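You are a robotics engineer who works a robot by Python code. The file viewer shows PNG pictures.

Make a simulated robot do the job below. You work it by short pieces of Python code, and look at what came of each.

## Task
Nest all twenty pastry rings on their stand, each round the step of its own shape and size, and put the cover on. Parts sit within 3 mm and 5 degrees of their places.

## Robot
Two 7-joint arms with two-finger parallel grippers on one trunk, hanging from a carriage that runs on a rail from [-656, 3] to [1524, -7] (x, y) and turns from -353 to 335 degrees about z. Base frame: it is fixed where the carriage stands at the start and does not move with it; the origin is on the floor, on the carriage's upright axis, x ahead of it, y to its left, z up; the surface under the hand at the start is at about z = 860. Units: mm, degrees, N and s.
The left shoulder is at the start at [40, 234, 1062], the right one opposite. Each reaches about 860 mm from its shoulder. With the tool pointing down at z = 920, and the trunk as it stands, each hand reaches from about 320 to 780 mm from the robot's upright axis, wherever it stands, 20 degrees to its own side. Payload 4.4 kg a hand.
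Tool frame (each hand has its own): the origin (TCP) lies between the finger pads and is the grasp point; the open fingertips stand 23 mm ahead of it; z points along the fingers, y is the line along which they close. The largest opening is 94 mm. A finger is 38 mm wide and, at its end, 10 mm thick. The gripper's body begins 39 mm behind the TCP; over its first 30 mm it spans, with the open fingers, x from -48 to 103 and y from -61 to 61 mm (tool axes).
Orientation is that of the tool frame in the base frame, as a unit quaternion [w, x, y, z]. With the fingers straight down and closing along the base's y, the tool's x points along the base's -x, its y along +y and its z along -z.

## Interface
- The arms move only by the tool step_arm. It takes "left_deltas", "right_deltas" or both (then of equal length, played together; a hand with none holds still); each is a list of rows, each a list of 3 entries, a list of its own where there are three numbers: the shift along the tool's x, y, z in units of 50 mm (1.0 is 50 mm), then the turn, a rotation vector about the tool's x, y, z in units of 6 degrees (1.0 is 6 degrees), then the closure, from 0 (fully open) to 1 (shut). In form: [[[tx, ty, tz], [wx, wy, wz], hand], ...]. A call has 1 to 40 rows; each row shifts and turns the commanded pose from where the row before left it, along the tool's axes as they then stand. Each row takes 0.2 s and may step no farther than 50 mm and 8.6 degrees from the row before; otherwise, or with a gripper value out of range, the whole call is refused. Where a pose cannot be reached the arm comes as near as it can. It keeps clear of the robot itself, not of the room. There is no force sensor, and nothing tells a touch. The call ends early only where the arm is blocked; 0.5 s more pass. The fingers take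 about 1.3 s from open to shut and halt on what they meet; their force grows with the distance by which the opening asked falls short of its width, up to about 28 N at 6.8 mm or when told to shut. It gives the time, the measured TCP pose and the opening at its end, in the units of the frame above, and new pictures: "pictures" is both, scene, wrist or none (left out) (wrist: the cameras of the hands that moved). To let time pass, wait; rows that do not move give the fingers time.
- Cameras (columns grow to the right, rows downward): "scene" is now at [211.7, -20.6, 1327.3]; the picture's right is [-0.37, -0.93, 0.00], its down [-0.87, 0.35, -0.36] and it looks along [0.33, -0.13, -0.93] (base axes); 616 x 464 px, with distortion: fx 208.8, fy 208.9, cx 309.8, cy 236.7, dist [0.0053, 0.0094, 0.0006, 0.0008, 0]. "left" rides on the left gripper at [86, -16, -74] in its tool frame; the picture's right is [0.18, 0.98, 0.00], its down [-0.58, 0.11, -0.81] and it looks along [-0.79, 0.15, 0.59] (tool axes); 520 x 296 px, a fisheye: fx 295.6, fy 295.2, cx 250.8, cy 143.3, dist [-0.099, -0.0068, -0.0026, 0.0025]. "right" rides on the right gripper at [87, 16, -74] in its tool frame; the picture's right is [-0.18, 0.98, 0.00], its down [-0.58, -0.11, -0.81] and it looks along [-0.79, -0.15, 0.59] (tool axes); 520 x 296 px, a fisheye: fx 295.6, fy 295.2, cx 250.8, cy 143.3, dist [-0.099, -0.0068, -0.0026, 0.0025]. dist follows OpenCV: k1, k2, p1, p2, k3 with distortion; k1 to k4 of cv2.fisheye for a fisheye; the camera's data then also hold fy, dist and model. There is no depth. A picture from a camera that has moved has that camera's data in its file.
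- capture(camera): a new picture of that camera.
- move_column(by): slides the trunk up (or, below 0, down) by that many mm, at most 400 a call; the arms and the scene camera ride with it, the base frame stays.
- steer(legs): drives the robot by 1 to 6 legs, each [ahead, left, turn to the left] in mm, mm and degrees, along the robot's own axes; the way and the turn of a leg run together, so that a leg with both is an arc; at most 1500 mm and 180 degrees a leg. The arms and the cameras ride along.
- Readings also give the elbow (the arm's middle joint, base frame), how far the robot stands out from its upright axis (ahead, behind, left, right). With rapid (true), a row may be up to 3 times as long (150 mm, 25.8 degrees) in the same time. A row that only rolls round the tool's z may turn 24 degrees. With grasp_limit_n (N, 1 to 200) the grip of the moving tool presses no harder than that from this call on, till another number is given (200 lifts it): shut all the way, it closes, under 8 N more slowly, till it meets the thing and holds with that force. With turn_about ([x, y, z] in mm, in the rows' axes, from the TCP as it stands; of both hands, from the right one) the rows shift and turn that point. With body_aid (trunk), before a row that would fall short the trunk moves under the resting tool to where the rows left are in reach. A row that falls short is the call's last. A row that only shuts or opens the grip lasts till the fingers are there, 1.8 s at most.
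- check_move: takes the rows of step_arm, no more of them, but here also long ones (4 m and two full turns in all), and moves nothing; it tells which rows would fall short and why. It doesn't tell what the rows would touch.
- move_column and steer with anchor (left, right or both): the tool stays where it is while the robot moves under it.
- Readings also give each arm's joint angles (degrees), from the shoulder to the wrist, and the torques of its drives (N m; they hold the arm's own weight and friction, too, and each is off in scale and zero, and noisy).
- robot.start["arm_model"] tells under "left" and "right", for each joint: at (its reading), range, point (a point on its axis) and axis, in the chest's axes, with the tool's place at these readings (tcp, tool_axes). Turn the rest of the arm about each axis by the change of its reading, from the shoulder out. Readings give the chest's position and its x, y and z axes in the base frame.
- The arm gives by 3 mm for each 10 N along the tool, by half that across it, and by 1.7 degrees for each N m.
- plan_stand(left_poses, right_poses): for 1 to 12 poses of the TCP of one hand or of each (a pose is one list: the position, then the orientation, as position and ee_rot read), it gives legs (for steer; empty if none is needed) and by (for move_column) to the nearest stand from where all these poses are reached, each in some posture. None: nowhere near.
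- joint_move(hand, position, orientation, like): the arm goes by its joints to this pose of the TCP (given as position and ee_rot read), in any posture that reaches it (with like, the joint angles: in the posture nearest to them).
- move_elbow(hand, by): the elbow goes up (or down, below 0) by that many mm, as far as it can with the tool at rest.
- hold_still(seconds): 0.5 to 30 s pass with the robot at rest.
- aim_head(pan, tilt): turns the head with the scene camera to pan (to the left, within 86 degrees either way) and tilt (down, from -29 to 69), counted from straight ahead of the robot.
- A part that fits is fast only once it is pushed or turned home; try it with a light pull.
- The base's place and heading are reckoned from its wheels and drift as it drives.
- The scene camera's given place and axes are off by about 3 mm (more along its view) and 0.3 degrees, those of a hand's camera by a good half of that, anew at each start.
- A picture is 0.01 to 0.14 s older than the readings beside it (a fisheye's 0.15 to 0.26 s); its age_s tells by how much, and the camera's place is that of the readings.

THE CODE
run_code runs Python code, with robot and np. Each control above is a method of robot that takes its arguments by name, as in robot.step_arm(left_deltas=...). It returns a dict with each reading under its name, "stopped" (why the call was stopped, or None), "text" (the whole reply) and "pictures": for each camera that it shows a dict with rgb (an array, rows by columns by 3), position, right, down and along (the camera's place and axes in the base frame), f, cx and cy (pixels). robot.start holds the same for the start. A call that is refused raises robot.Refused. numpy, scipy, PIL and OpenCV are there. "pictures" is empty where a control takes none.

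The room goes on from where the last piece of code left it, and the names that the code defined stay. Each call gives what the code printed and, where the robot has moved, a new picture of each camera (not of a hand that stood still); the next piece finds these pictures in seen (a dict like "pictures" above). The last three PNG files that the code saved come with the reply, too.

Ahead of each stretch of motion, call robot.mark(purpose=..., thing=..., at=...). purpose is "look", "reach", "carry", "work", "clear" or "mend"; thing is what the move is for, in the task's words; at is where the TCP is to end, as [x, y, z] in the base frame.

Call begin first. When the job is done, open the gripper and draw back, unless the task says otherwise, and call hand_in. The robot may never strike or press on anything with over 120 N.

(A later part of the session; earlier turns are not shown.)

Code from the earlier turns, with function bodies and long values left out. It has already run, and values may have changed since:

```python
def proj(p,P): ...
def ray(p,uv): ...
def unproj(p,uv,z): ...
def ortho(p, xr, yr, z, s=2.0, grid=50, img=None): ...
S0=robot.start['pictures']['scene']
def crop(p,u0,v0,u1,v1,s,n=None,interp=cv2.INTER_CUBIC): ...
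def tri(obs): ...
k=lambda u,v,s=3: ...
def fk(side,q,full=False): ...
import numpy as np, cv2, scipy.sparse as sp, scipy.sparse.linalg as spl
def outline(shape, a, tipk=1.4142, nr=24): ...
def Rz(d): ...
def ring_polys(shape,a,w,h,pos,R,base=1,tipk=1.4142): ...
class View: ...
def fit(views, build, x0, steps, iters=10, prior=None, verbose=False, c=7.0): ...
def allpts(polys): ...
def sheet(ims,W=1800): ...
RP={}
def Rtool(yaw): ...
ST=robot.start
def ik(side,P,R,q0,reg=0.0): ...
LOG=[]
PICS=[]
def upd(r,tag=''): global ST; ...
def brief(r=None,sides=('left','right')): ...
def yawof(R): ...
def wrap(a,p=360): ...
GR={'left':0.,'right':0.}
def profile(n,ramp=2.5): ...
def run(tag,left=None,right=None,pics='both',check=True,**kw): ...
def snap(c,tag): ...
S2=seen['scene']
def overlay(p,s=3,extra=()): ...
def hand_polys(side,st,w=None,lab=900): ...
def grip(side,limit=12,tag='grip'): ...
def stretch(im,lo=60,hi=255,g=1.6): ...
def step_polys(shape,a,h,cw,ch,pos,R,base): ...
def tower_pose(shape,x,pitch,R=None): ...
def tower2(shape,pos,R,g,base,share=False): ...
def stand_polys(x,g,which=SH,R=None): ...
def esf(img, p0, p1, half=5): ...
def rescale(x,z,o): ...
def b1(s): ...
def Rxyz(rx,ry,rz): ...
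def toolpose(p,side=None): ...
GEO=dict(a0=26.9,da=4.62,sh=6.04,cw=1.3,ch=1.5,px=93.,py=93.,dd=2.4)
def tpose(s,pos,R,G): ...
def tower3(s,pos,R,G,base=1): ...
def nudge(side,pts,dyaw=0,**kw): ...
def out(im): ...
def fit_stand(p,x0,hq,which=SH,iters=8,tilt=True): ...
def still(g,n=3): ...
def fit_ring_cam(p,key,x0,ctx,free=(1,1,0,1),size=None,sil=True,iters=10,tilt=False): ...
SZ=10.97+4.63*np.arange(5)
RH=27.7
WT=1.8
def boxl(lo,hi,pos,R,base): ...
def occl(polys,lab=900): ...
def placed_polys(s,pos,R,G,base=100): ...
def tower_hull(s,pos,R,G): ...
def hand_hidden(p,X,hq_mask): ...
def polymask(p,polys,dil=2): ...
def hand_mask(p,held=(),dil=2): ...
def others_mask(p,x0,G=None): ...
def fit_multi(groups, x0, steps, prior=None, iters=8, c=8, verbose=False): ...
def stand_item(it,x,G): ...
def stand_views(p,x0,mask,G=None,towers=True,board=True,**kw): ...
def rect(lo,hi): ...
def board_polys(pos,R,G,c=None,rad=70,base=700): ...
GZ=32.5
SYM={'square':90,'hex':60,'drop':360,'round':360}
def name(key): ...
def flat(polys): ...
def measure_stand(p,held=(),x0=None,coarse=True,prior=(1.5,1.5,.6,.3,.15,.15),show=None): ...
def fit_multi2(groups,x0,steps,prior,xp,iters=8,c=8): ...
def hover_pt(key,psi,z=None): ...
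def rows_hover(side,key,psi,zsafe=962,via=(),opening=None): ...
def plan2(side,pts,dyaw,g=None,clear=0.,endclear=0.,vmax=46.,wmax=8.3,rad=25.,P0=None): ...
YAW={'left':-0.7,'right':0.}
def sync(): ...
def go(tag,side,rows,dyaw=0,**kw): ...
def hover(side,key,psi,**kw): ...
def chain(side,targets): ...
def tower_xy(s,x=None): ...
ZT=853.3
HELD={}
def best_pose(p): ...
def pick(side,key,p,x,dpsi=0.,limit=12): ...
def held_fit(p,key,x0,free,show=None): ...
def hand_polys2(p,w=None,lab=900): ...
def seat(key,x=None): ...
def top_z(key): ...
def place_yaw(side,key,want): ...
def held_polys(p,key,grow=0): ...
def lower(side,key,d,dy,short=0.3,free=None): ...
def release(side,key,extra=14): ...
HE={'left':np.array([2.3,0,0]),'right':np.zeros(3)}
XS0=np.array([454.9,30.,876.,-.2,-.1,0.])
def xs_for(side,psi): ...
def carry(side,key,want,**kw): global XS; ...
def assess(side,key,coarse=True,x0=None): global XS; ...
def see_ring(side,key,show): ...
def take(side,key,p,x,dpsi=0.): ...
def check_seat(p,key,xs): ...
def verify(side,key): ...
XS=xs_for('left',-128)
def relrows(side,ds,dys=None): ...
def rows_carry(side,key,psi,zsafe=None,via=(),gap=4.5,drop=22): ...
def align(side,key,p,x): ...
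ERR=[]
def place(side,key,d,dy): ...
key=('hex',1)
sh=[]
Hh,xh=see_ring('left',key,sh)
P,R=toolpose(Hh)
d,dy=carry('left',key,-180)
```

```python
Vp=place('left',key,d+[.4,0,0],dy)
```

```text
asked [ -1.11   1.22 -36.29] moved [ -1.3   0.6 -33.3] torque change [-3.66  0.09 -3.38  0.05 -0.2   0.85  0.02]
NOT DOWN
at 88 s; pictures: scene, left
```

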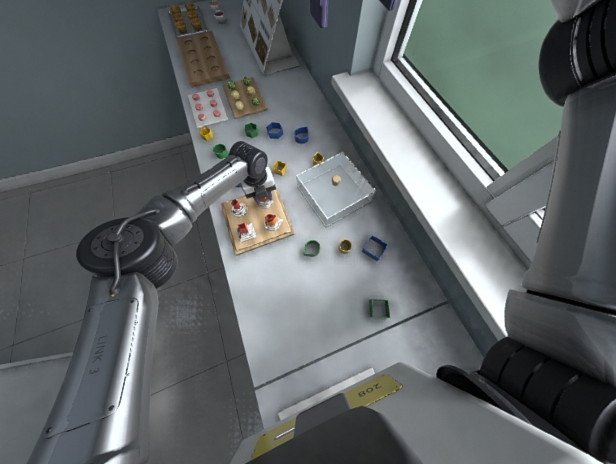

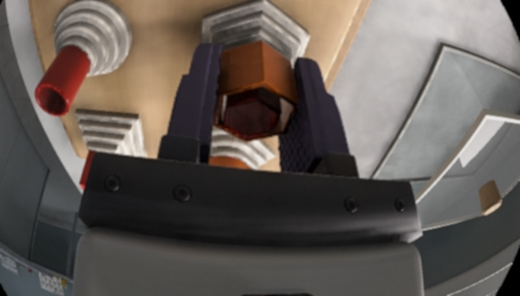

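```python
def assess2(side,key):
    # ring is low, round the inner ones
    global XS
    p=snap(side,'low '+name(key));P,R=toolpose(p);h=HELD[side];sh=[]
    xs=measure_stand(p,held_polys(p,key,.5),show=sh);pos,Rs=xs[:3],Rxyz(xs[4],xs[5],xs[3]);s=key[0]
    ctx=[(q,800+(l-100)) for q,l in placed_polys(s,pos,Rs,GEO)]+[(q,860+(l-1)//14*2+((l-1)%14 in range(1,7))) for q,l in tower3(s,pos,Rs,GEO)]+hand_polys2(p,w=p['st'][side+'_gripper_width']+1)
    x,e,v,bb=fit_ring_cam(p,key,np.r_[P+R@h['t'],yawof(R)+h['ry']],ctx,sil=False);S,ya=seat(key,xs);rnd=s=='round'
    print(' held tool',R.T@(x[:3]-P),'was',h['t'],'| to seat',S-P-R@h['t'],'dyaw %.2f'%(0 if rnd else wrap(ya-yawof(R)-h['ry'],SYM[s])),'| alone',S-x[:3],'%.2f'%(0 if rnd else wrap(ya-x[3],SYM[s])))
    out(v.show(bb(x,0),5,False));return S-P-R@h['t']
d2=assess2('left',key)
for t_,s_ in LOG[-2:]:print(t_,s_['left_position'],s_['left_ee_rot'],s_['chest position'],s_['left_joint angles'],s_['left_joint torques'],fk('left',s_['left_joint angles'])[0])
```

```text
stand [450.55  30.39 875.24  -0.32  -0.04  -0.06] sd [0.03 0.02 0.04 0.02] e 3.63 coarse [450.13  30.64 875.33  -0.28]
 held tool [ 0.49 -0.24 32.65] was [ 0.23 -0.19 32.65] | to seat [-0.4   0.72 -3.94] dyaw 0.10 | alone [-0.66  0.66 -3.94] 0.34
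carry orange hexagon ring [498.4, -15.8, 963.2] [0.0, 1.0, 0.002, 0.001] [-125.5, 0.9, 1256.0] [83.7, 2.6, -103.3, 56.2, 92.2, -75.1, -125.7] [21.49, -1.06, 9.59, -0.52, -0.01, -0.28, -0.05] [ 623.19  -16.   -292.19]
lower orange hexagon ring [497.1, -15.2, 929.9] [-0.001, 1.0, -0.003, -0.001] [-125.3, 1.0, 1256.2] [80.4, 1.4, -103.6, 53.1, 90.4, -73.3, -127.5] [17.83, -0.97, 6.21, -0.47, -0.21, 0.57, -0.03] [ 622.2   -16.   -325.56]
at 88 s; pictures: p034.png
```

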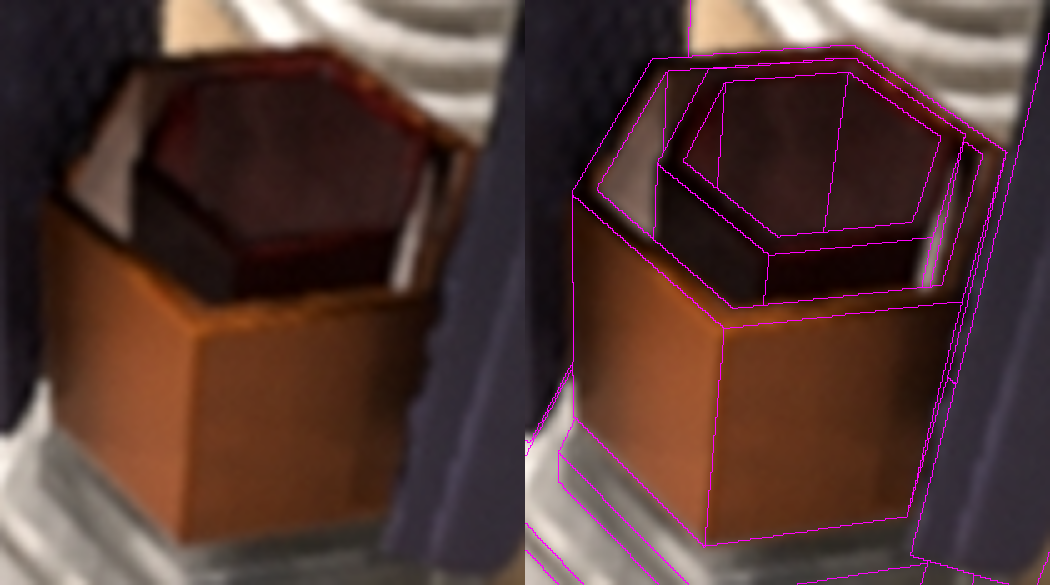

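```python
robot.mark(purpose='mend',thing=name(key),at=[496.5,-14.5,926.5])
z0=ST['left_position'][2]
go('slide in','left',relrows('left',[[-.6,.9,0],[-.2,.3,-.4]])+still(GR['left'],2),check=False);brief(sides=['left']);print(ST['left_joint torques'])
d2=assess2('left',key)
```

```text
t 88.8 base [-124.4, -0.5, -0.2] chest [-125.7, 0.7, 1255.8] out [737.0, 94.0, 298.0, 489.0]
left [496.0, -14.3, 927.8] yaw 179.7 tilt [ 0.11 -0.11] w 31.3 elbow [287.0, 217.7, 1183.3] q [80.1, 1.8, -103.6, 53.6, 90.2, -72.8, -127.4]
[21.38, -0.8, 8.39, -0.98, -0.24, -0.14, -0.06]
 stand [450.54  32.13 873.53  -0.36  -0.04  -0.1 ] sd [0.03 0.02 0.03 0.02] e 3.33 coarse [450.23  32.38 873.66  -0.29]
 held tool [ 0.28 -0.24 32.65] was [ 0.23 -0.19 32.65] | to seat [ 0.13  0.26 -2.36] dyaw 0.13 | alone [ 0.07  0.22 -2.36] 0.17
at 89 s; pictures: scene, left, p035.png
```

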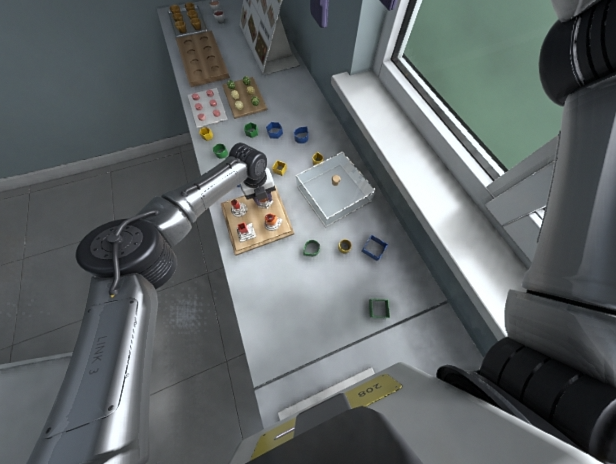

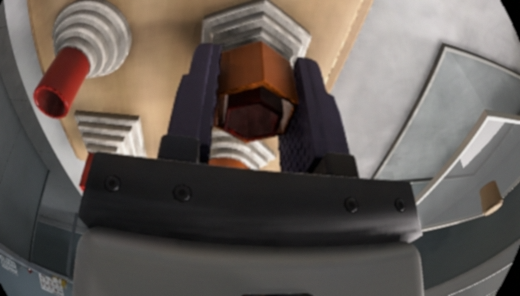

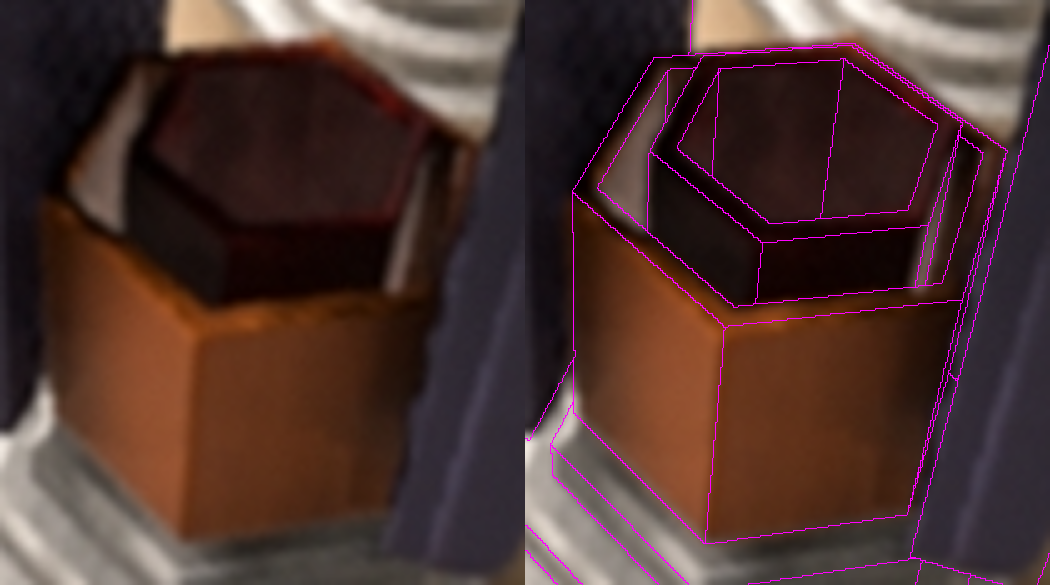

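```python
go('last bit','left',relrows('left',[[0,0,-2.2]]),check=False)
Vp=release('left',key)
def place(side,key,d,dy):
    lag=lower(side,key,d,dy,short=-.7)-.7
    if lag<3.3:
        p=release(side,key);P,R=toolpose(p);S,_=seat(key,p['xs']);e=S-(P+R@HELD[side]['t']);print(' landing error',e);ERR.append((side,key,d,e));return p
    print('NOT DOWN',lag);assess2(side,key)
# reach from the next stand, 70 mm further on
sh_=np.array([-70,0,0])
print(chain('left',[([497,-14,975],-180),(np.array([608,155,965])+sh_,-180),(np.array([608,155,886])+sh_,-180),(np.array([608,155,975])+sh_,-180),(np.array([500,76,975])+sh_,-150),(np.array([246,-209,965])+sh_,-150),(np.array([246,-209,886])+sh_,-150)]))
print(chain('right',[(np.array([604,-261,1000])+sh_,0),(np.array([604,-261,886])+sh_,0)]))
out(ortho(robot.capture(camera='scene')['pictures']['scene'],(150,950),(-450,200),ZT+2,1.5))
```

```text
stand [451.73  29.85 877.47  -0.4   -0.23  -0.03] sd [0.03 0.02 0.04 0.03] e 3.16 coarse [451.54  30.02 877.63  -0.39]
 seat check: off [0.61 0.79 0.  ] yaw -0.32 e 2.90 | free [ 0.36  0.79 -0.34] tilt [0.08 0.14] e 2.78 | seat in tool [ 0.53  0.31 30.23] held [ 0.23 -0.19 32.65]
every row is in reach
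every row is in reach
at 90 s; pictures: scene, left, p036.png, p037.png
```

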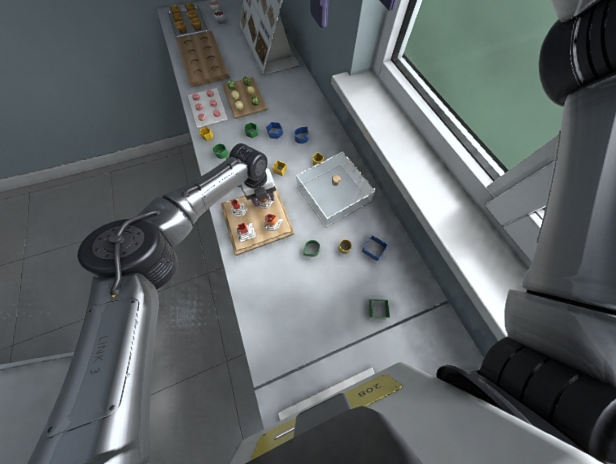

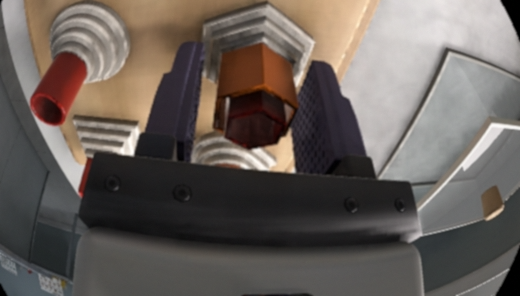

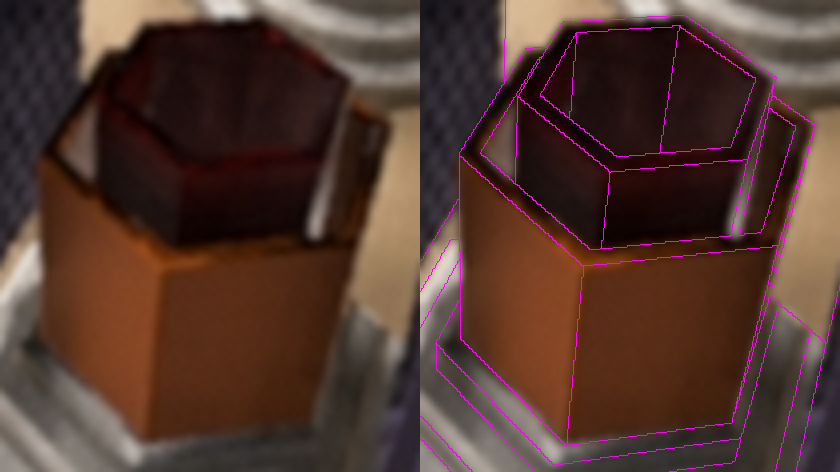

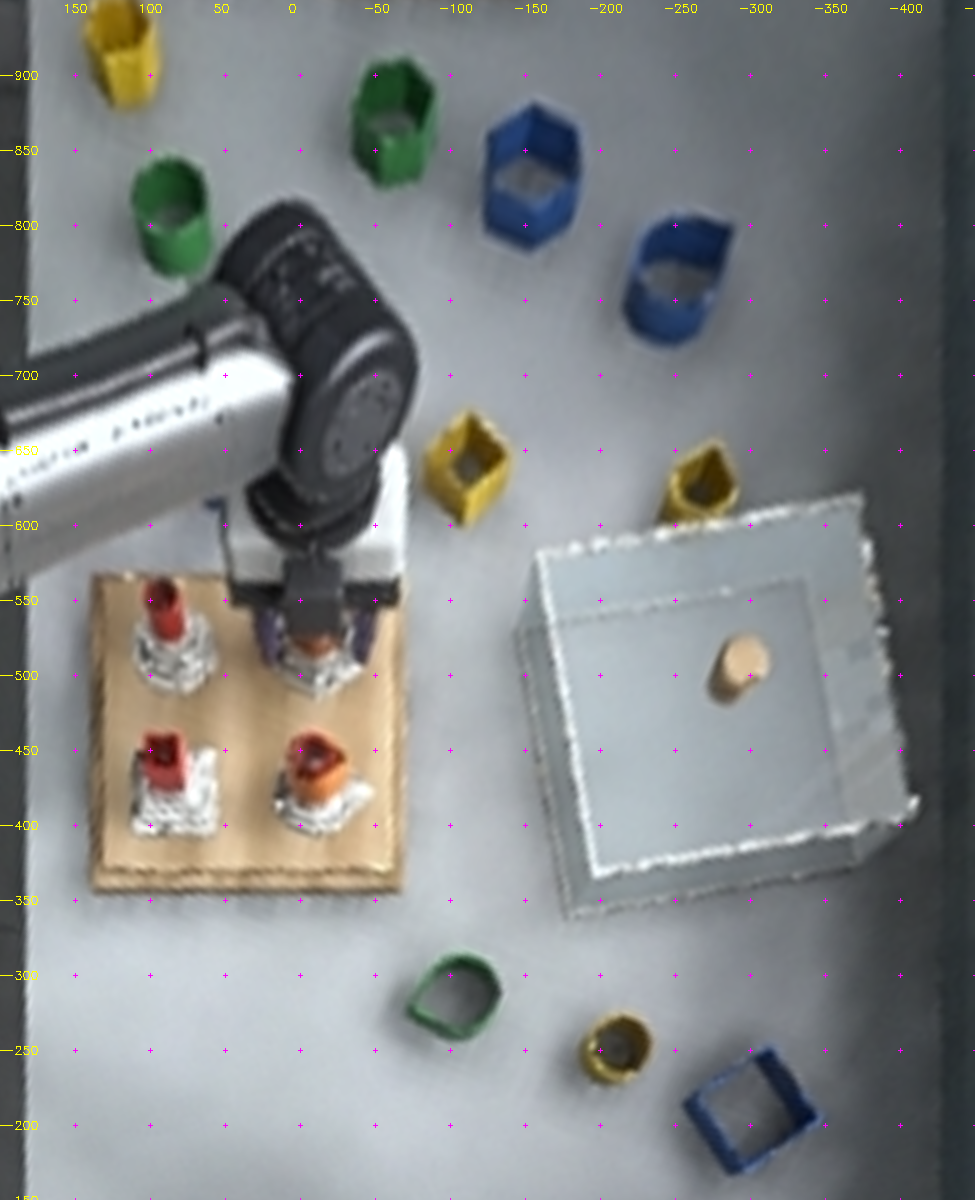

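```python
bot=unproj(S0,[k(925,541),k(1104,455),k(1240,603),k(1057,714)],855.5);tops=[k(927,493),k(1121,395),k(1283,558),k(1072,684)]
print(bot,np.linalg.norm(bot-np.roll(bot,1,0),axis=1))
for b_,t_ in zip(bot,tops):
    dr=ray(S0,t_)[0];o=S0['position'];s_=((b_-o)[:2]@dr[:2])/(dr[:2]@dr[:2]);print(o+dr*s_)
print('knob',tri([(S0,k(1105,504)),(S2,k(990,465))]))
for T,psi in(((612-70,-260,886),175),((612-70,-260,886),185),((406-70,-16,915),100),((280-70,-108,886),100),((280-70,-108,886),135),((406-70,-16,915),-50)):
    P=np.array(T,float)-ST['chest position'];q,e=ik('right',P,Rtool(psi),np.array([85,25,-100,70,90,-80,40-psi]));print(T,psi,q.round(),round(e,1),(fk('right',q,True)[2][3]+ST['chest position']).round())
out(crop(robot.capture(camera='scene')['pictures']['scene'],215,140,315,230,10))
```

```text
[[ 534.04 -143.86  855.5 ]
 [ 561.79 -338.53  855.5 ]
 [ 373.83 -372.27  855.5 ]
 [ 339.84 -181.38  855.5 ]] [197.8  196.64 190.97 193.9 ]
[ 533.28 -145.82  918.67]
[ 563.98 -336.1   923.3 ]
[ 372.42 -372.91  923.  ]
[ 340.32 -180.99  915.35]
knob (array([ 452.2, -256.2,  947.7]), [0.3, 0.3])
(542, -260, 886) 175 [  75.   25.  -99.   50.   89.  -70. -149.] 0.0 [ 253. -365. 1161.]
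(542, -260, 886) 185 [  75.   25.  -99.   50.   89.  -70. -159.] 0.0 [ 253. -365. 1161.]
(336, -16, 915) 100 [ 74.  19. -99.  98.  73. -79. -18.] 0.0 [ 263. -326. 1151.]
(210, -108, 886) 100 [  71.   35. -109.  125.   60.  -76.   -3.] 0.0 [ 219. -421. 1141.]
(210, -108, 886) 135 [  71.   35. -109.  125.   60.  -76.  -38.] 0.0 [ 219. -421. 1141.]
(336, -16, 915) -50 [ 74.  19. -99.  98.  73. -78. 132.] 0.0 [ 263. -326. 1151.]
at 90 s; pictures: p038.png
```

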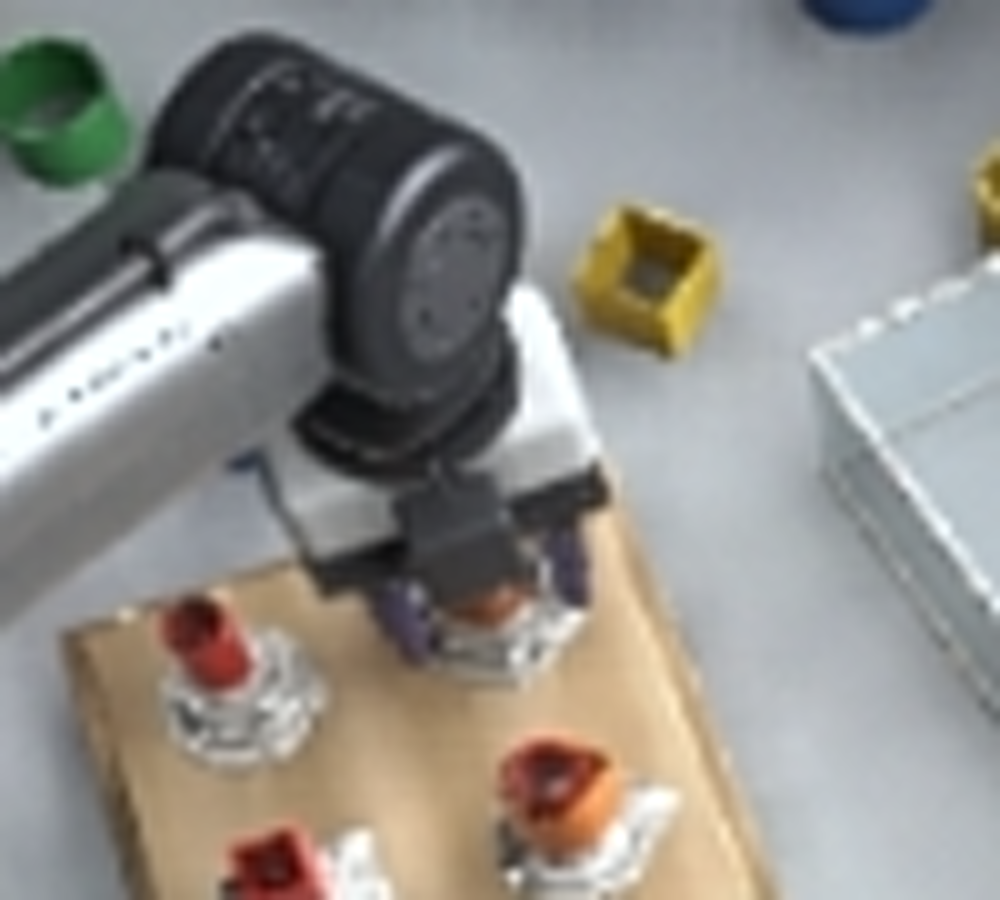

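```python
COVER=np.array([[534,-148],[563,-341],[373,-376],[340,-185.]])
def densify(o,n=12): return np.vstack([np.linspace(o[i-1],o[i],n) for i in range(len(o))])
def finger_gap(key,psi,opening=None):
    w=opening or min(94,2*SZ[key[1]]+26);c=RP[key][:2];R=Rz(psi)[:2,:2];res=[]
    obs={k2:densify(outline(k2[0],SZ[k2[1]]))@Rz(x[3])[:2,:2].T+x[:2] for k2,x in RP.items() if k2!=key}
    obs['cover']=densify(COVER,60);obs['stand']=densify(rect([-104,-104],[104,104]),60)+XS0[:2];obs['tray']=densify(rect([935,14],[1100,150]),40);obs['board']=densify(rect([965,-168],[1150,-30]),40)
    for n,X in obs.items():
        Q=np.abs((X-c)@R);dx=np.maximum(Q[:,0]-19,0);dy=np.maximum(Q[:,1]-w/2-14,0);res.append((round(float(np.hypot(dx,dy).min()),1),n))
    return sorted(res,key=lambda a:a[0])[:2]
def hover_drive(side,key,psi,dx,zsafe=972,other=None):
    robot.mark(purpose='reach',thing=name(key),at=[float(RP[key][0]),float(RP[key][1]),ZT+GZ])
    RP[key][0]-=dx;rows=rows_hover(side,key,psi,zsafe=zsafe)[:-3];RP[key][0]+=dx
    go('hover '+name(key),side,rows,psi-YAW[side]);upd(robot.steer(legs=[[dx,0,0]]),'steer');sync();brief()
    sh=[];p,x=see_ring(side,key,sh);out(sheet(sh,1900));return p,x
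for psi in(-180,-150,-210):print(psi,finger_gap(('round',2),psi),finger_gap(('round',1),psi))
key=('round',1)
Hh,xh=hover_drive('left',key,-180,70)
```

```text
-180 [(9.7, ('square', 4)), (31.2, ('drop', 3))] [(32.5, 'stand'), (37.3, ('round', 4))]
-150 [(29.4, ('square', 4)), (40.3, ('drop', 3))] [(35.9, 'stand'), (37.2, ('round', 4))]
-210 [(7.9, ('square', 4)), (32.5, ('drop', 3))] [(13.7, 'stand'), (41.0, ('round', 4))]
t 93.6 base [-56.3, -0.8, 0.1] chest [-55.2, -0.5, 1257.2] out [782.0, 94.0, 395.0, 490.0]
left [610.5, 154.5, 928.6] yaw -179.9 tilt [-0.11 -0.  ] w 57.1 elbow [341.6, 316.3, 1193.3] q [80.0, 17.5, -101.7, 53.7, 90.9, -72.5, -142.8]
right [512.1, -232.4, 1379.3] yaw -0.0 tilt [0. 0.] w 93.9 elbow [283.5, -416.7, 1395.7] q [114.4, 33.4, -83.0, 73.4, 104.9, -114.9, 44.6]
 ring [606.21 156.8  853.3    0.  ] was [608.48 154.72 857.     0.  ] e 3.08 | z free [606.02 156.78 852.99   0.  ]
at 94 s; pictures: scene, right, left, p039.png
```

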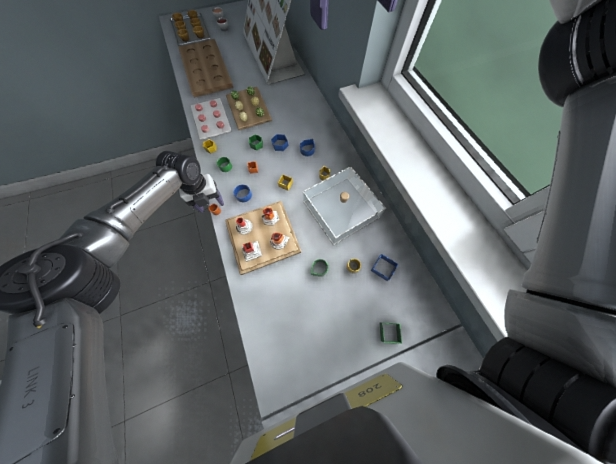

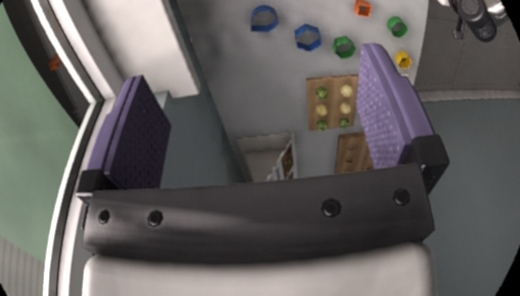

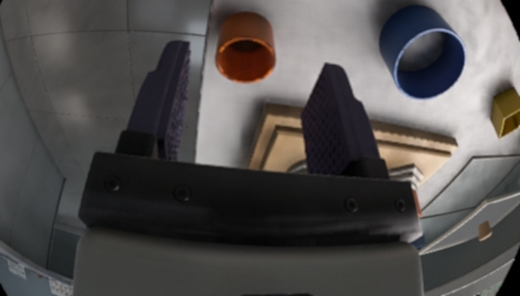

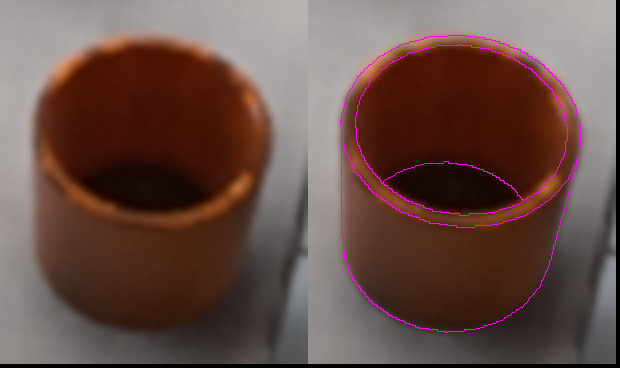

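```python
def refresh(p,w=1.):
    side=p['cam'];xs=measure_stand(p,x0=xs_for(side,YAW[side]),prior=(3,3,.6,.3,.15,.15));x_=xs[:3]-Rz(YAW[side])@HE[side];XS0[:2]+=w*(x_[:2]-XS0[:2]);print('XS0',XS0)
print(XS0);refresh(Hh,.7)
Gp=take('left',key,Hh,xh)
d,dy=carry('left',key,-150)
```

```text
[453.02  30.03 876.56  -0.2   -0.1    0.  ]
 stand [448.7   29.04 874.24   0.31  -0.49   0.1 ] sd [0.12 0.11 0.14 0.05] e 2.69 coarse [448.    27.69 874.26  -0.18]
XS0 [451.61  29.34 876.56  -0.2   -0.1    0.  ]
t 96.6 base [-55.9, -0.8, 0.1] chest [-55.4, 0.2, 1257.6] out [777.0, 94.0, 388.0, 490.0]
left [605.1, 157.2, 886.7] yaw -179.8 tilt [ 0.   -0.11] w 31.5 elbow [338.6, 309.4, 1161.9] q [76.0, 16.4, -101.5, 50.7, 89.1, -69.5, -144.1]
 held [605.92 155.32 852.96   0.     0.     0.  ] tool [-0.49 -0.63 33.06] rel yaw 179.86 e 2.19
 held [606.73 155.32 853.7    0.     0.     0.  ] tool [ 0.32 -0.62 32.32] rel yaw 179.86 e 2.13
11 rows, psi -150.0
t 98.9 base [-55.9, -0.8, 0.1] chest [-55.0, 0.1, 1255.6] out [647.0, 94.0, 426.0, 488.0]
left [498.0, 76.1, 964.7] yaw -150.1 tilt [ 0.2 -0.3] w 31.5 elbow [340.0, 350.0, 1215.0] q [85.0, 22.6, -103.4, 87.3, 85.9, -74.3, -84.3]
 held [ 497.54   74.62  932.34 -150.17    0.      0.  ] tool [-0.03 -0.55 32.69] rel yaw 0.00 e 3.19
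 stand [450.87  28.4  876.2   -0.4    0.04  -0.22] sd [0.02 0.03 0.04 0.02] e 3.36 coarse [451.09  28.7  876.63  -0.4 ]
 to seat [  0.17  -0.16 -37.84] dyaw 0.00  (by this picture alone: [  0.09  -0.12 -37.84] 0.00)
at 99 s; pictures: scene, left, p040.png, p041.png
```

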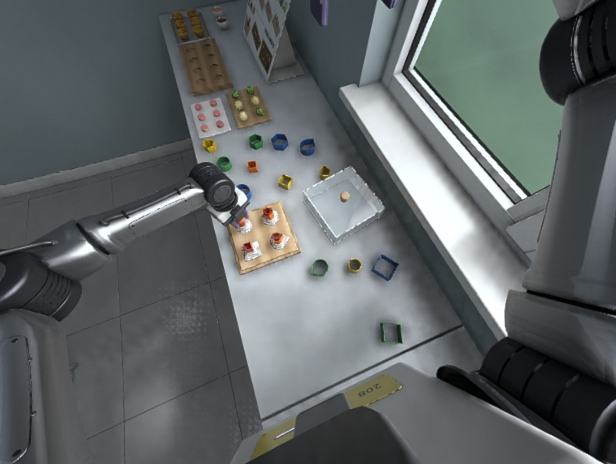

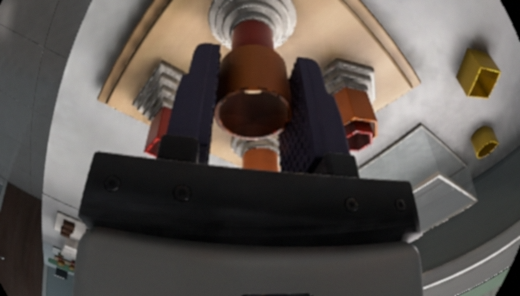

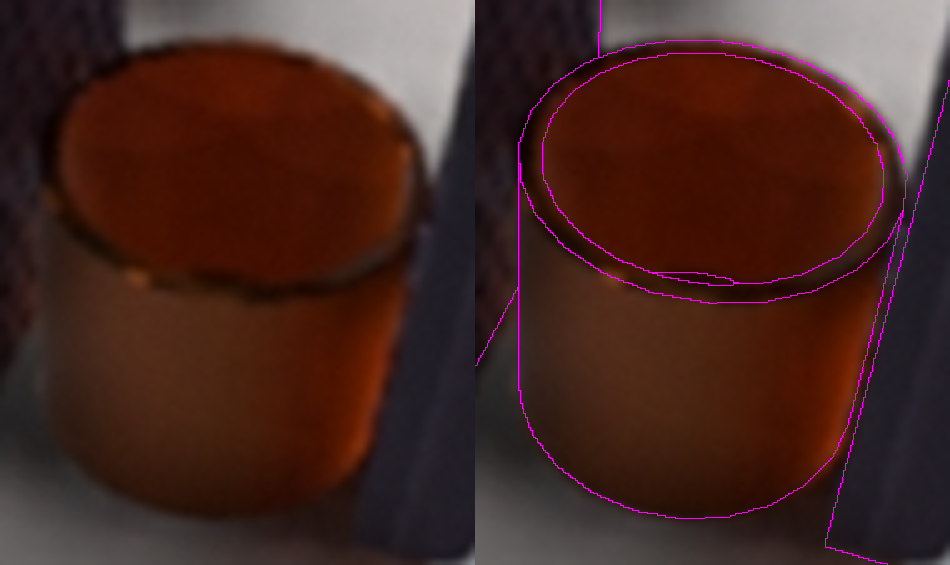

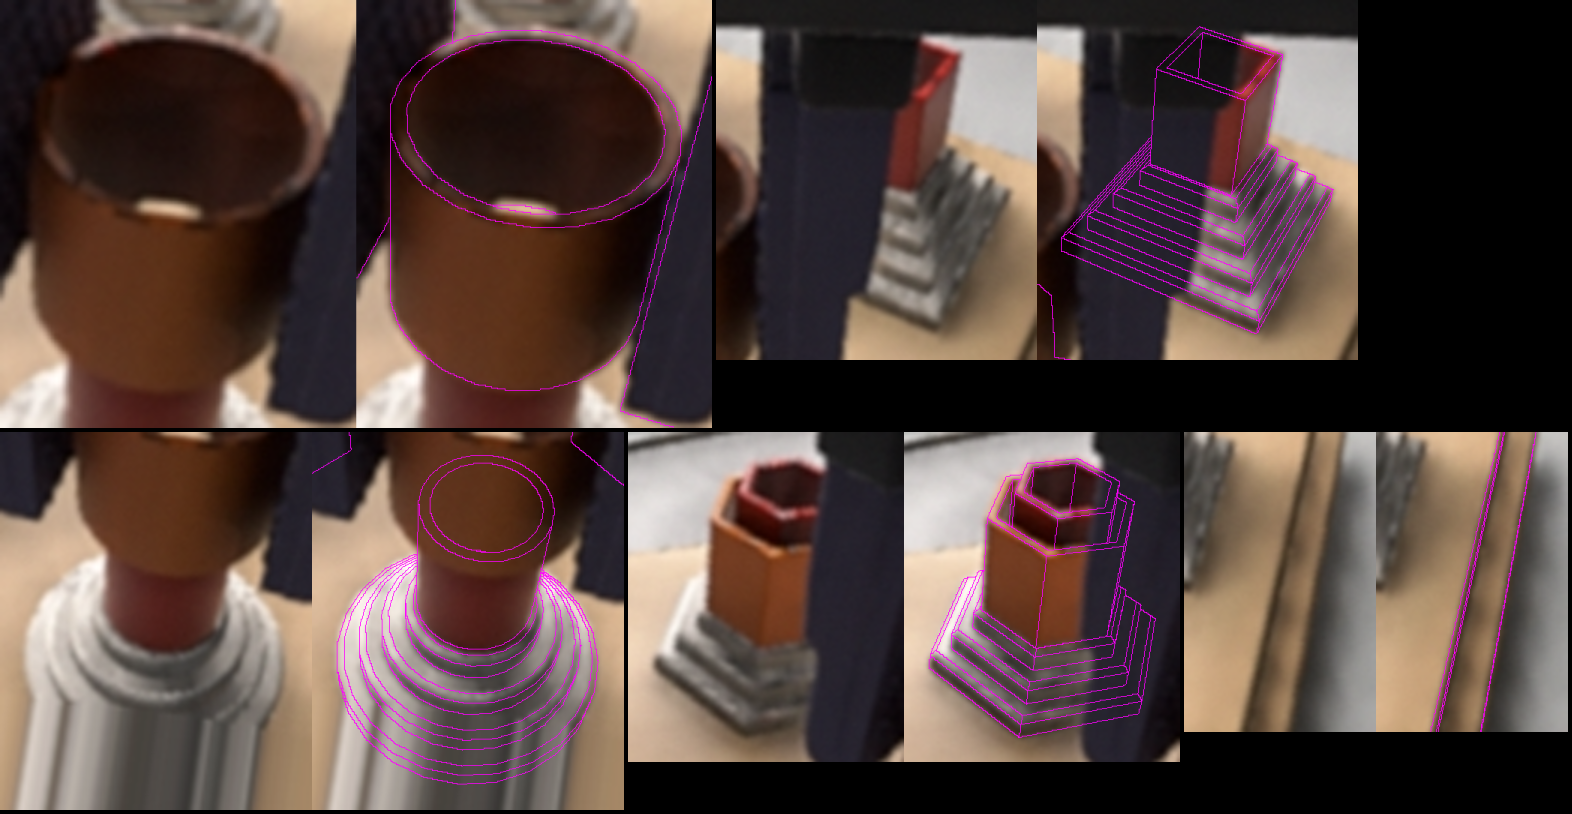

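```python
def take(side,key,p,x,dpsi=0.,show=False):
    Gp=pick(side,key,p,x,dpsi);P,R=toolpose(Gp);sh=[];z=ZT+(P[2]-best_pose(Gp)[2])
    xa,ta,ra=held_fit(Gp,key,np.r_[P[:2]+(R@[0,-.5,0])[:2],z,x[3]],(1,1,0,1),sh);xb,tb,rb=held_fit(Gp,key,xa,(1,1,1,1))
    HELD[side]=dict(t=(ta+tb)/2,ry=(ra+rb)/2 if key[0]!='round' else 0.)
    w=ST[side+'_gripper_width'];assert abs(w-2*SZ[key[1]])<1.6,('width',w)
    if show:out(sh[0])
    return Gp
Vp=place('left',key,d,dy)
if Vp is not None:
    key=('round',2);Hh,xh=hover('left',key,-150,zsafe=972)
```

```text
asked [  0.13  -0.14 -38.54] moved [ -0.7  -0.3 -38. ] torque change [-1.45 -2.33  0.12 -0.76  0.    0.38  0.06]
 stand [450.8   27.83 875.51  -0.41   0.34  -0.41] sd [0.02 0.03 0.04 0.02] e 3.12 coarse [450.71  28.21 875.77  -0.25]
 seat check: off [ 0.15 -0.79  0.  ] yaw 0.00 e 3.22 | free [ 0.31 -0.67 -0.28] tilt [ 0.61 -0.92] e 3.23 | seat in tool [ 0.87 -1.3  30.97] held [-0.08 -0.63 32.69]
 landing error [0.49 1.06 1.71]
16 rows
t 104.6 base [-55.9, -0.8, 0.1] chest [-54.8, 0.3, 1260.6] out [623.0, 94.0, 305.0, 491.0]
left [253.6, -206.2, 932.4] yaw -150.1 tilt [ 0.2 -0.3] w 66.2 elbow [324.5, 99.5, 1168.5] q [77.0, -15.9, -106.7, 89.9, 77.0, -77.0, -41.0]
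 ring [ 242.68 -211.61  853.3     0.  ] was [ 246.41 -209.88  857.      0.  ] e 3.31 | z free [ 243.51 -210.84  854.88    0.  ]
at 105 s; pictures: scene, left, p042.png, p043.png
```

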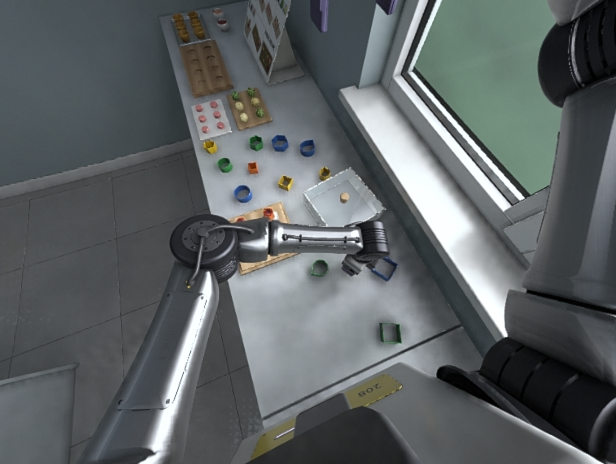

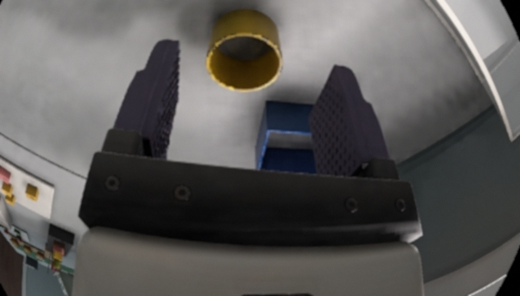

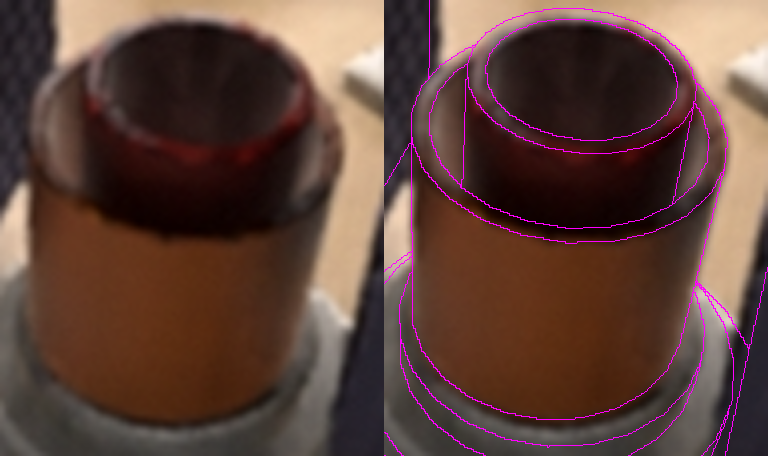

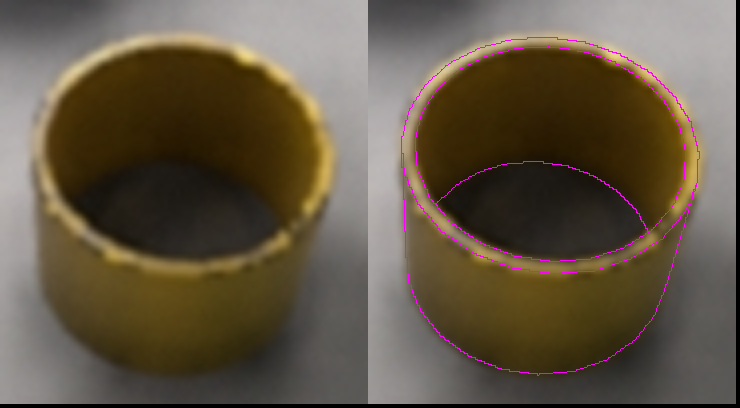

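```python
Gp=take('left',key,Hh,xh)
d,dy=carry('left',key,-150)
```

```text
t 107.6 base [-55.9, -0.8, 0.1] chest [-54.9, 0.3, 1260.6] out [623.0, 94.0, 306.0, 491.0]
left [243.0, -208.9, 884.9] yaw -149.9 tilt [ 0.25 -0.05] w 40.7 elbow [315.9, 95.0, 1141.0] q [72.1, -17.2, -110.7, 85.9, 73.2, -74.1, -41.1]
 held [ 243.12 -212.17  852.7     0.      0.      0.  ] tool [-1.74  0.63 31.  ] rel yaw 149.81 e 2.41
 held [ 241.88 -211.96  851.49    0.      0.      0.  ] tool [-2.71 -0.17 32.21] rel yaw 149.81 e 2.33
16 rows, psi -150.0
t 110.9 base [-55.9, -0.8, 0.1] chest [-55.1, -0.2, 1255.5] out [648.0, 94.0, 423.0, 489.0]
left [499.1, 75.0, 963.7] yaw -149.9 tilt [ 0.17 -0.19] w 40.7 elbow [340.4, 348.0, 1215.5] q [84.7, 22.3, -103.3, 86.8, 85.7, -74.2, -84.1]
 held [ 496.44   72.3   933.29 -149.73    0.      0.  ] tool [-1.88 -0.36 31.6 ] rel yaw 0.00 e 3.59
 stand [450.48  28.52 876.4   -0.22   0.01  -0.16] sd [0.02 0.03 0.04 0.02] e 3.14 coarse [450.84  29.06 876.77  -0.3 ]
 to seat [  0.65   3.15 -44.69] dyaw 0.00  (by this picture alone: [  0.64   2.47 -44.69] 0.00)
at 111 s; pictures: scene, left, p044.png
```

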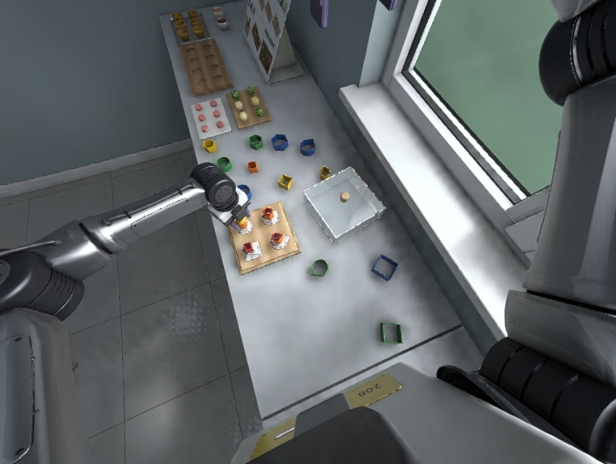

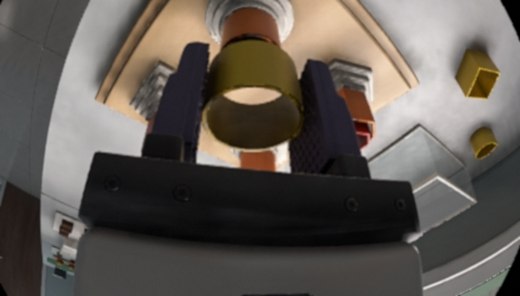

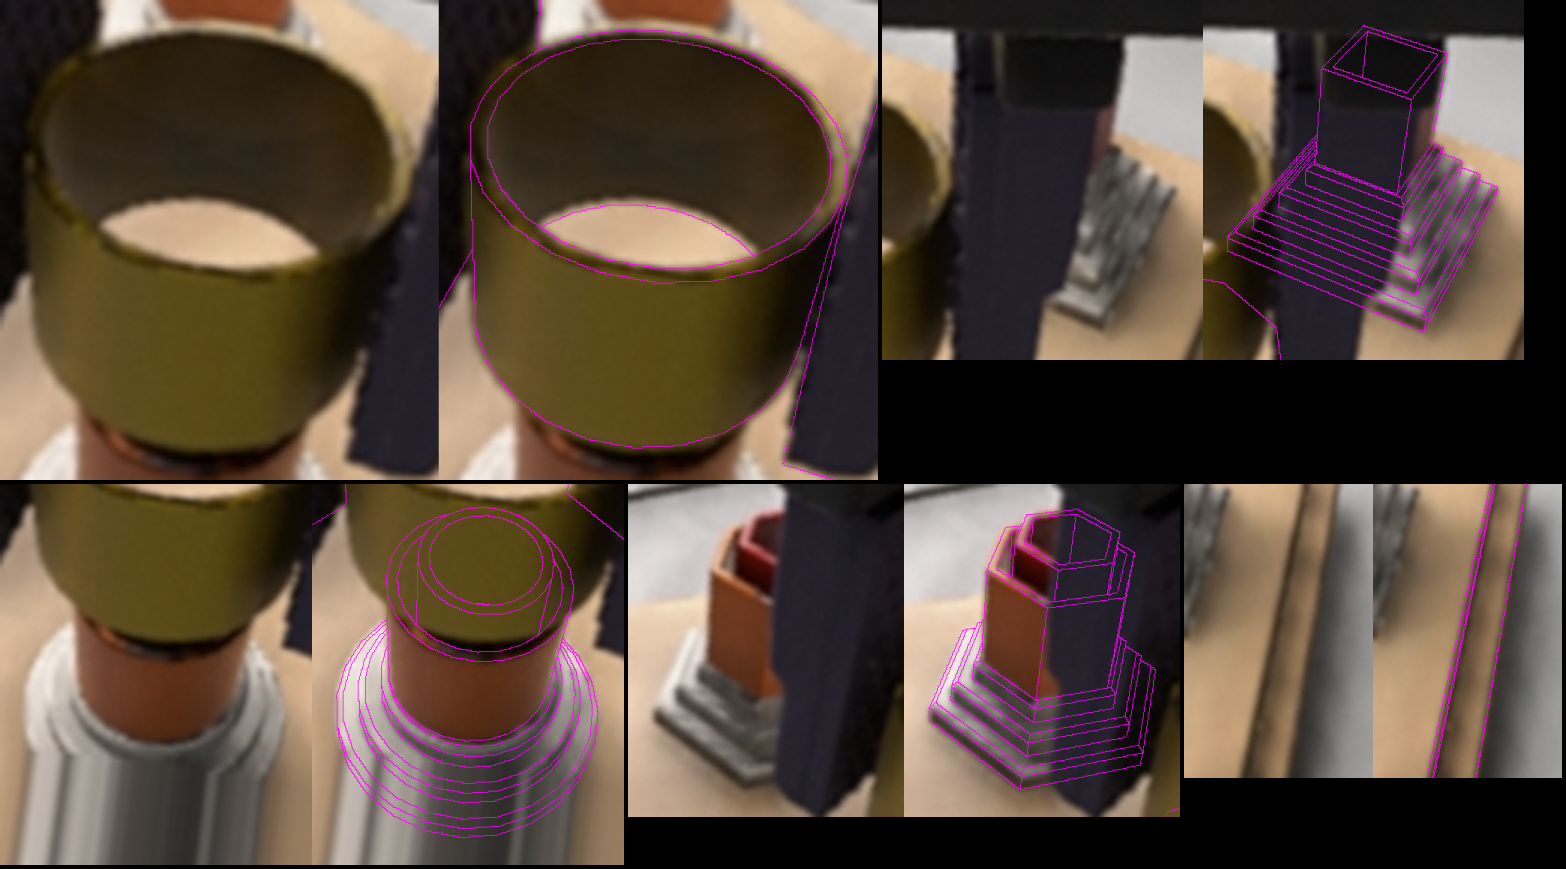

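```python
p=PICS[-1];P,R=toolpose(p);h=HELD['left'];sh=[]
for fr in((1,1,1,0),(1,1,1,0,1,1),(1,1,0,0,0,0,1,1),(1,1,0,0,1,1,1,1)):
    x,t,_=held_fit(p,key,np.r_[P+R@h['t'],0],fr,sh);print(x[6:])
out(sheet(sh[:2],1900))
```

```text
held [498.13  73.7  935.98   0.     0.     0.  ] tool [ 0.28 -0.71 28.91] rel yaw 149.73 e 3.14
[20.23 27.7 ]
 held [497.93  73.56 935.84   0.    -0.25   0.56] tool [ 0.03 -0.68 29.05] rel yaw 149.73 e 2.96
[20.23 27.7 ]
 held [496.35  72.08 933.29   0.     0.     0.  ] tool [-2.07 -0.21 31.6 ] rel yaw 149.73 e 3.02
[20.85 28.22]
 held [496.13  71.98 933.29   0.     0.8   -0.83] tool [-2.31 -0.24 31.6 ] rel yaw 149.73 e 3.06
[20.88 26.9 ]
at 111 s; pictures: p045.png
```

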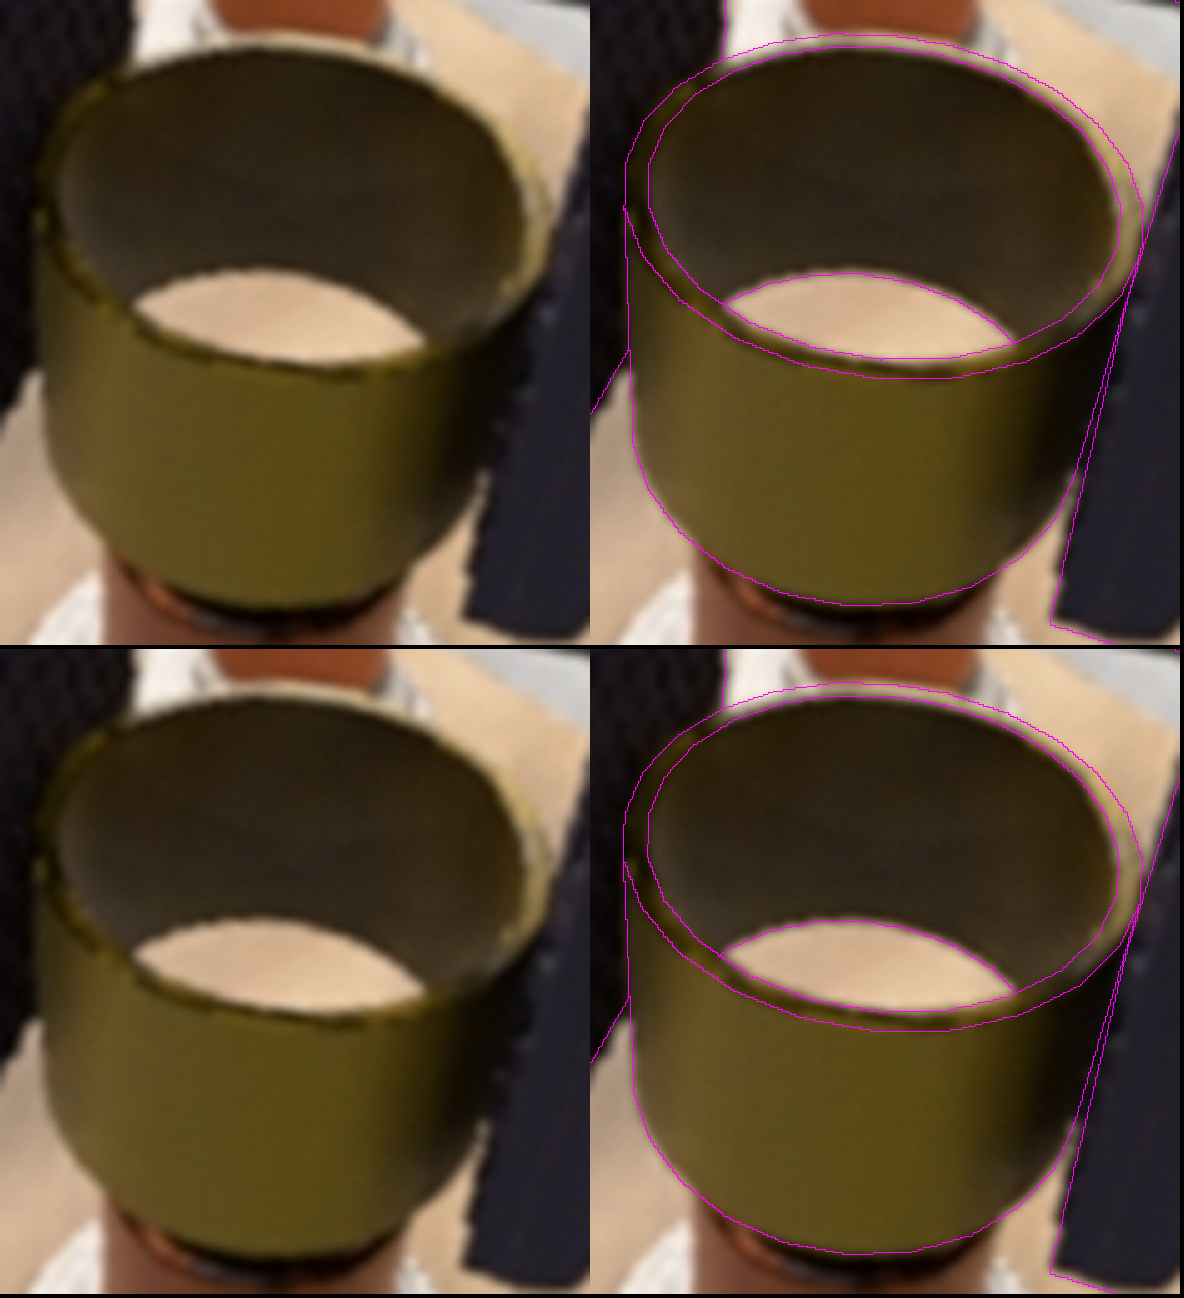

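```python
def gam(p,g):
    q=dict(p);q['rgb']=(140*(p['rgb'].astype(np.float32)/140)**g/g**.5);return q
def fitw(p,key,x0,ctx,g=1.,free=(1,1,1,1,0,0)):
    q=gam(p,g);shape,k_=key;bb=lambda x,i:ring_polys(shape,SZ[k_],x[4],x[5],np.array(x[:3]),Rz(x[3]))+ctx
    x=np.r_[x0[:4],WT,RH];v=View(q,allpts(bb(x,0)),proj,margin=8,ss=3,cell=16,sig=.92)
    return fit([v],bb,x,np.array([.15,.15,.2,(shape!='round')*8/SZ[k_],.1,.2])*free,iters=14,c=10)
byt={}
for q in PICS: byt.setdefault(q['tag'],q)
for kk in(('round',2),('round',1),('hex',1),('drop',1)):
  for g in(1.,1.6,2.2):
    o=[]
    for tag in('gripped ','over '):
        q=byt[tag+name(kk)];P,R=toolpose(q);ry={'round':0,'hex':30,'drop':38.5}[kk[0]]
        t0={('round',2):[-1,-.5,30.4],('round',1):[0,-.6,32.7],('hex',1):[.3,-.2,32.6],('drop',1):[.75,-.5,32.5]}[kk]
        x,sd,e=fitw(q,kk,np.r_[P+R@t0,yawof(R)+ry],hand_polys2(q,w=2*SZ[kk[1]]+1),g,(1,1,1,1,1,0));o.append('%s wall %.2f e %.2f'%(R.T@(x[:3]-P),x[4],e))
    print(kk,g,*o)
```

```text
('round', 2) 1.0 [-0.69 -0.42 29.64] wall 1.52 e 2.27 [-0.28 -0.54 29.53] wall 1.53 e 3.25
('round', 2) 1.6 [-0.67 -0.45 29.62] wall 1.39 e 1.89 [ 0.22 -0.7  29.  ] wall 1.64 e 3.30
('round', 2) 2.2 [-0.86 -0.45 29.77] wall 1.24 e 1.66 [ 0.63 -0.82 28.58] wall 1.75 e 3.62
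('round', 1) 1.0 [ 0.14 -0.59 32.42] wall 1.56 e 2.19 [ 0.32 -0.57 32.18] wall 1.61 e 3.29
('round', 1) 1.6 [ 0.7  -0.73 31.88] wall 1.65 e 1.87 [ 1.12 -0.79 31.37] wall 1.69 e 3.30
('round', 1) 2.2 [ 0.83 -0.8  31.69] wall 1.66 e 1.68 [ 1.48 -0.84 31.  ] wall 1.69 e 3.45
('hex', 1) 1.0 [ 0.61 -0.24 32.26] wall 1.50 e 2.15 [ 0.48 -0.32 32.49] wall 1.46 e 3.06
('hex', 1) 1.6 [ 0.55 -0.22 32.13] wall 1.31 e 1.86 [ 0.92 -0.42 32.02] wall 1.59 e 3.09
('hex', 1) 2.2 [ 1.94 -0.37 30.95] wall 1.02 e 1.64 [ 1.51 -0.57 31.41] wall 1.71 e 3.22
('drop', 1) 1.0 [ 1.01 -0.55 32.32] wall 1.70 e 1.82 [ 1.6  -0.36 31.76] wall 1.52 e 3.44
('drop', 1) 1.6 [ 0.97 -0.61 32.09] wall 1.36 e 1.36 [ 2.31 -0.61 30.96] wall 1.65 e 3.79
('drop', 1) 2.2 [ 2.53 -0.76 30.73] wall 1.00 e 1.12 [ 2.7  -0.73 30.54] wall 1.73 e 4.44
at 111 s; pictures: none, as the robot has not moved
```

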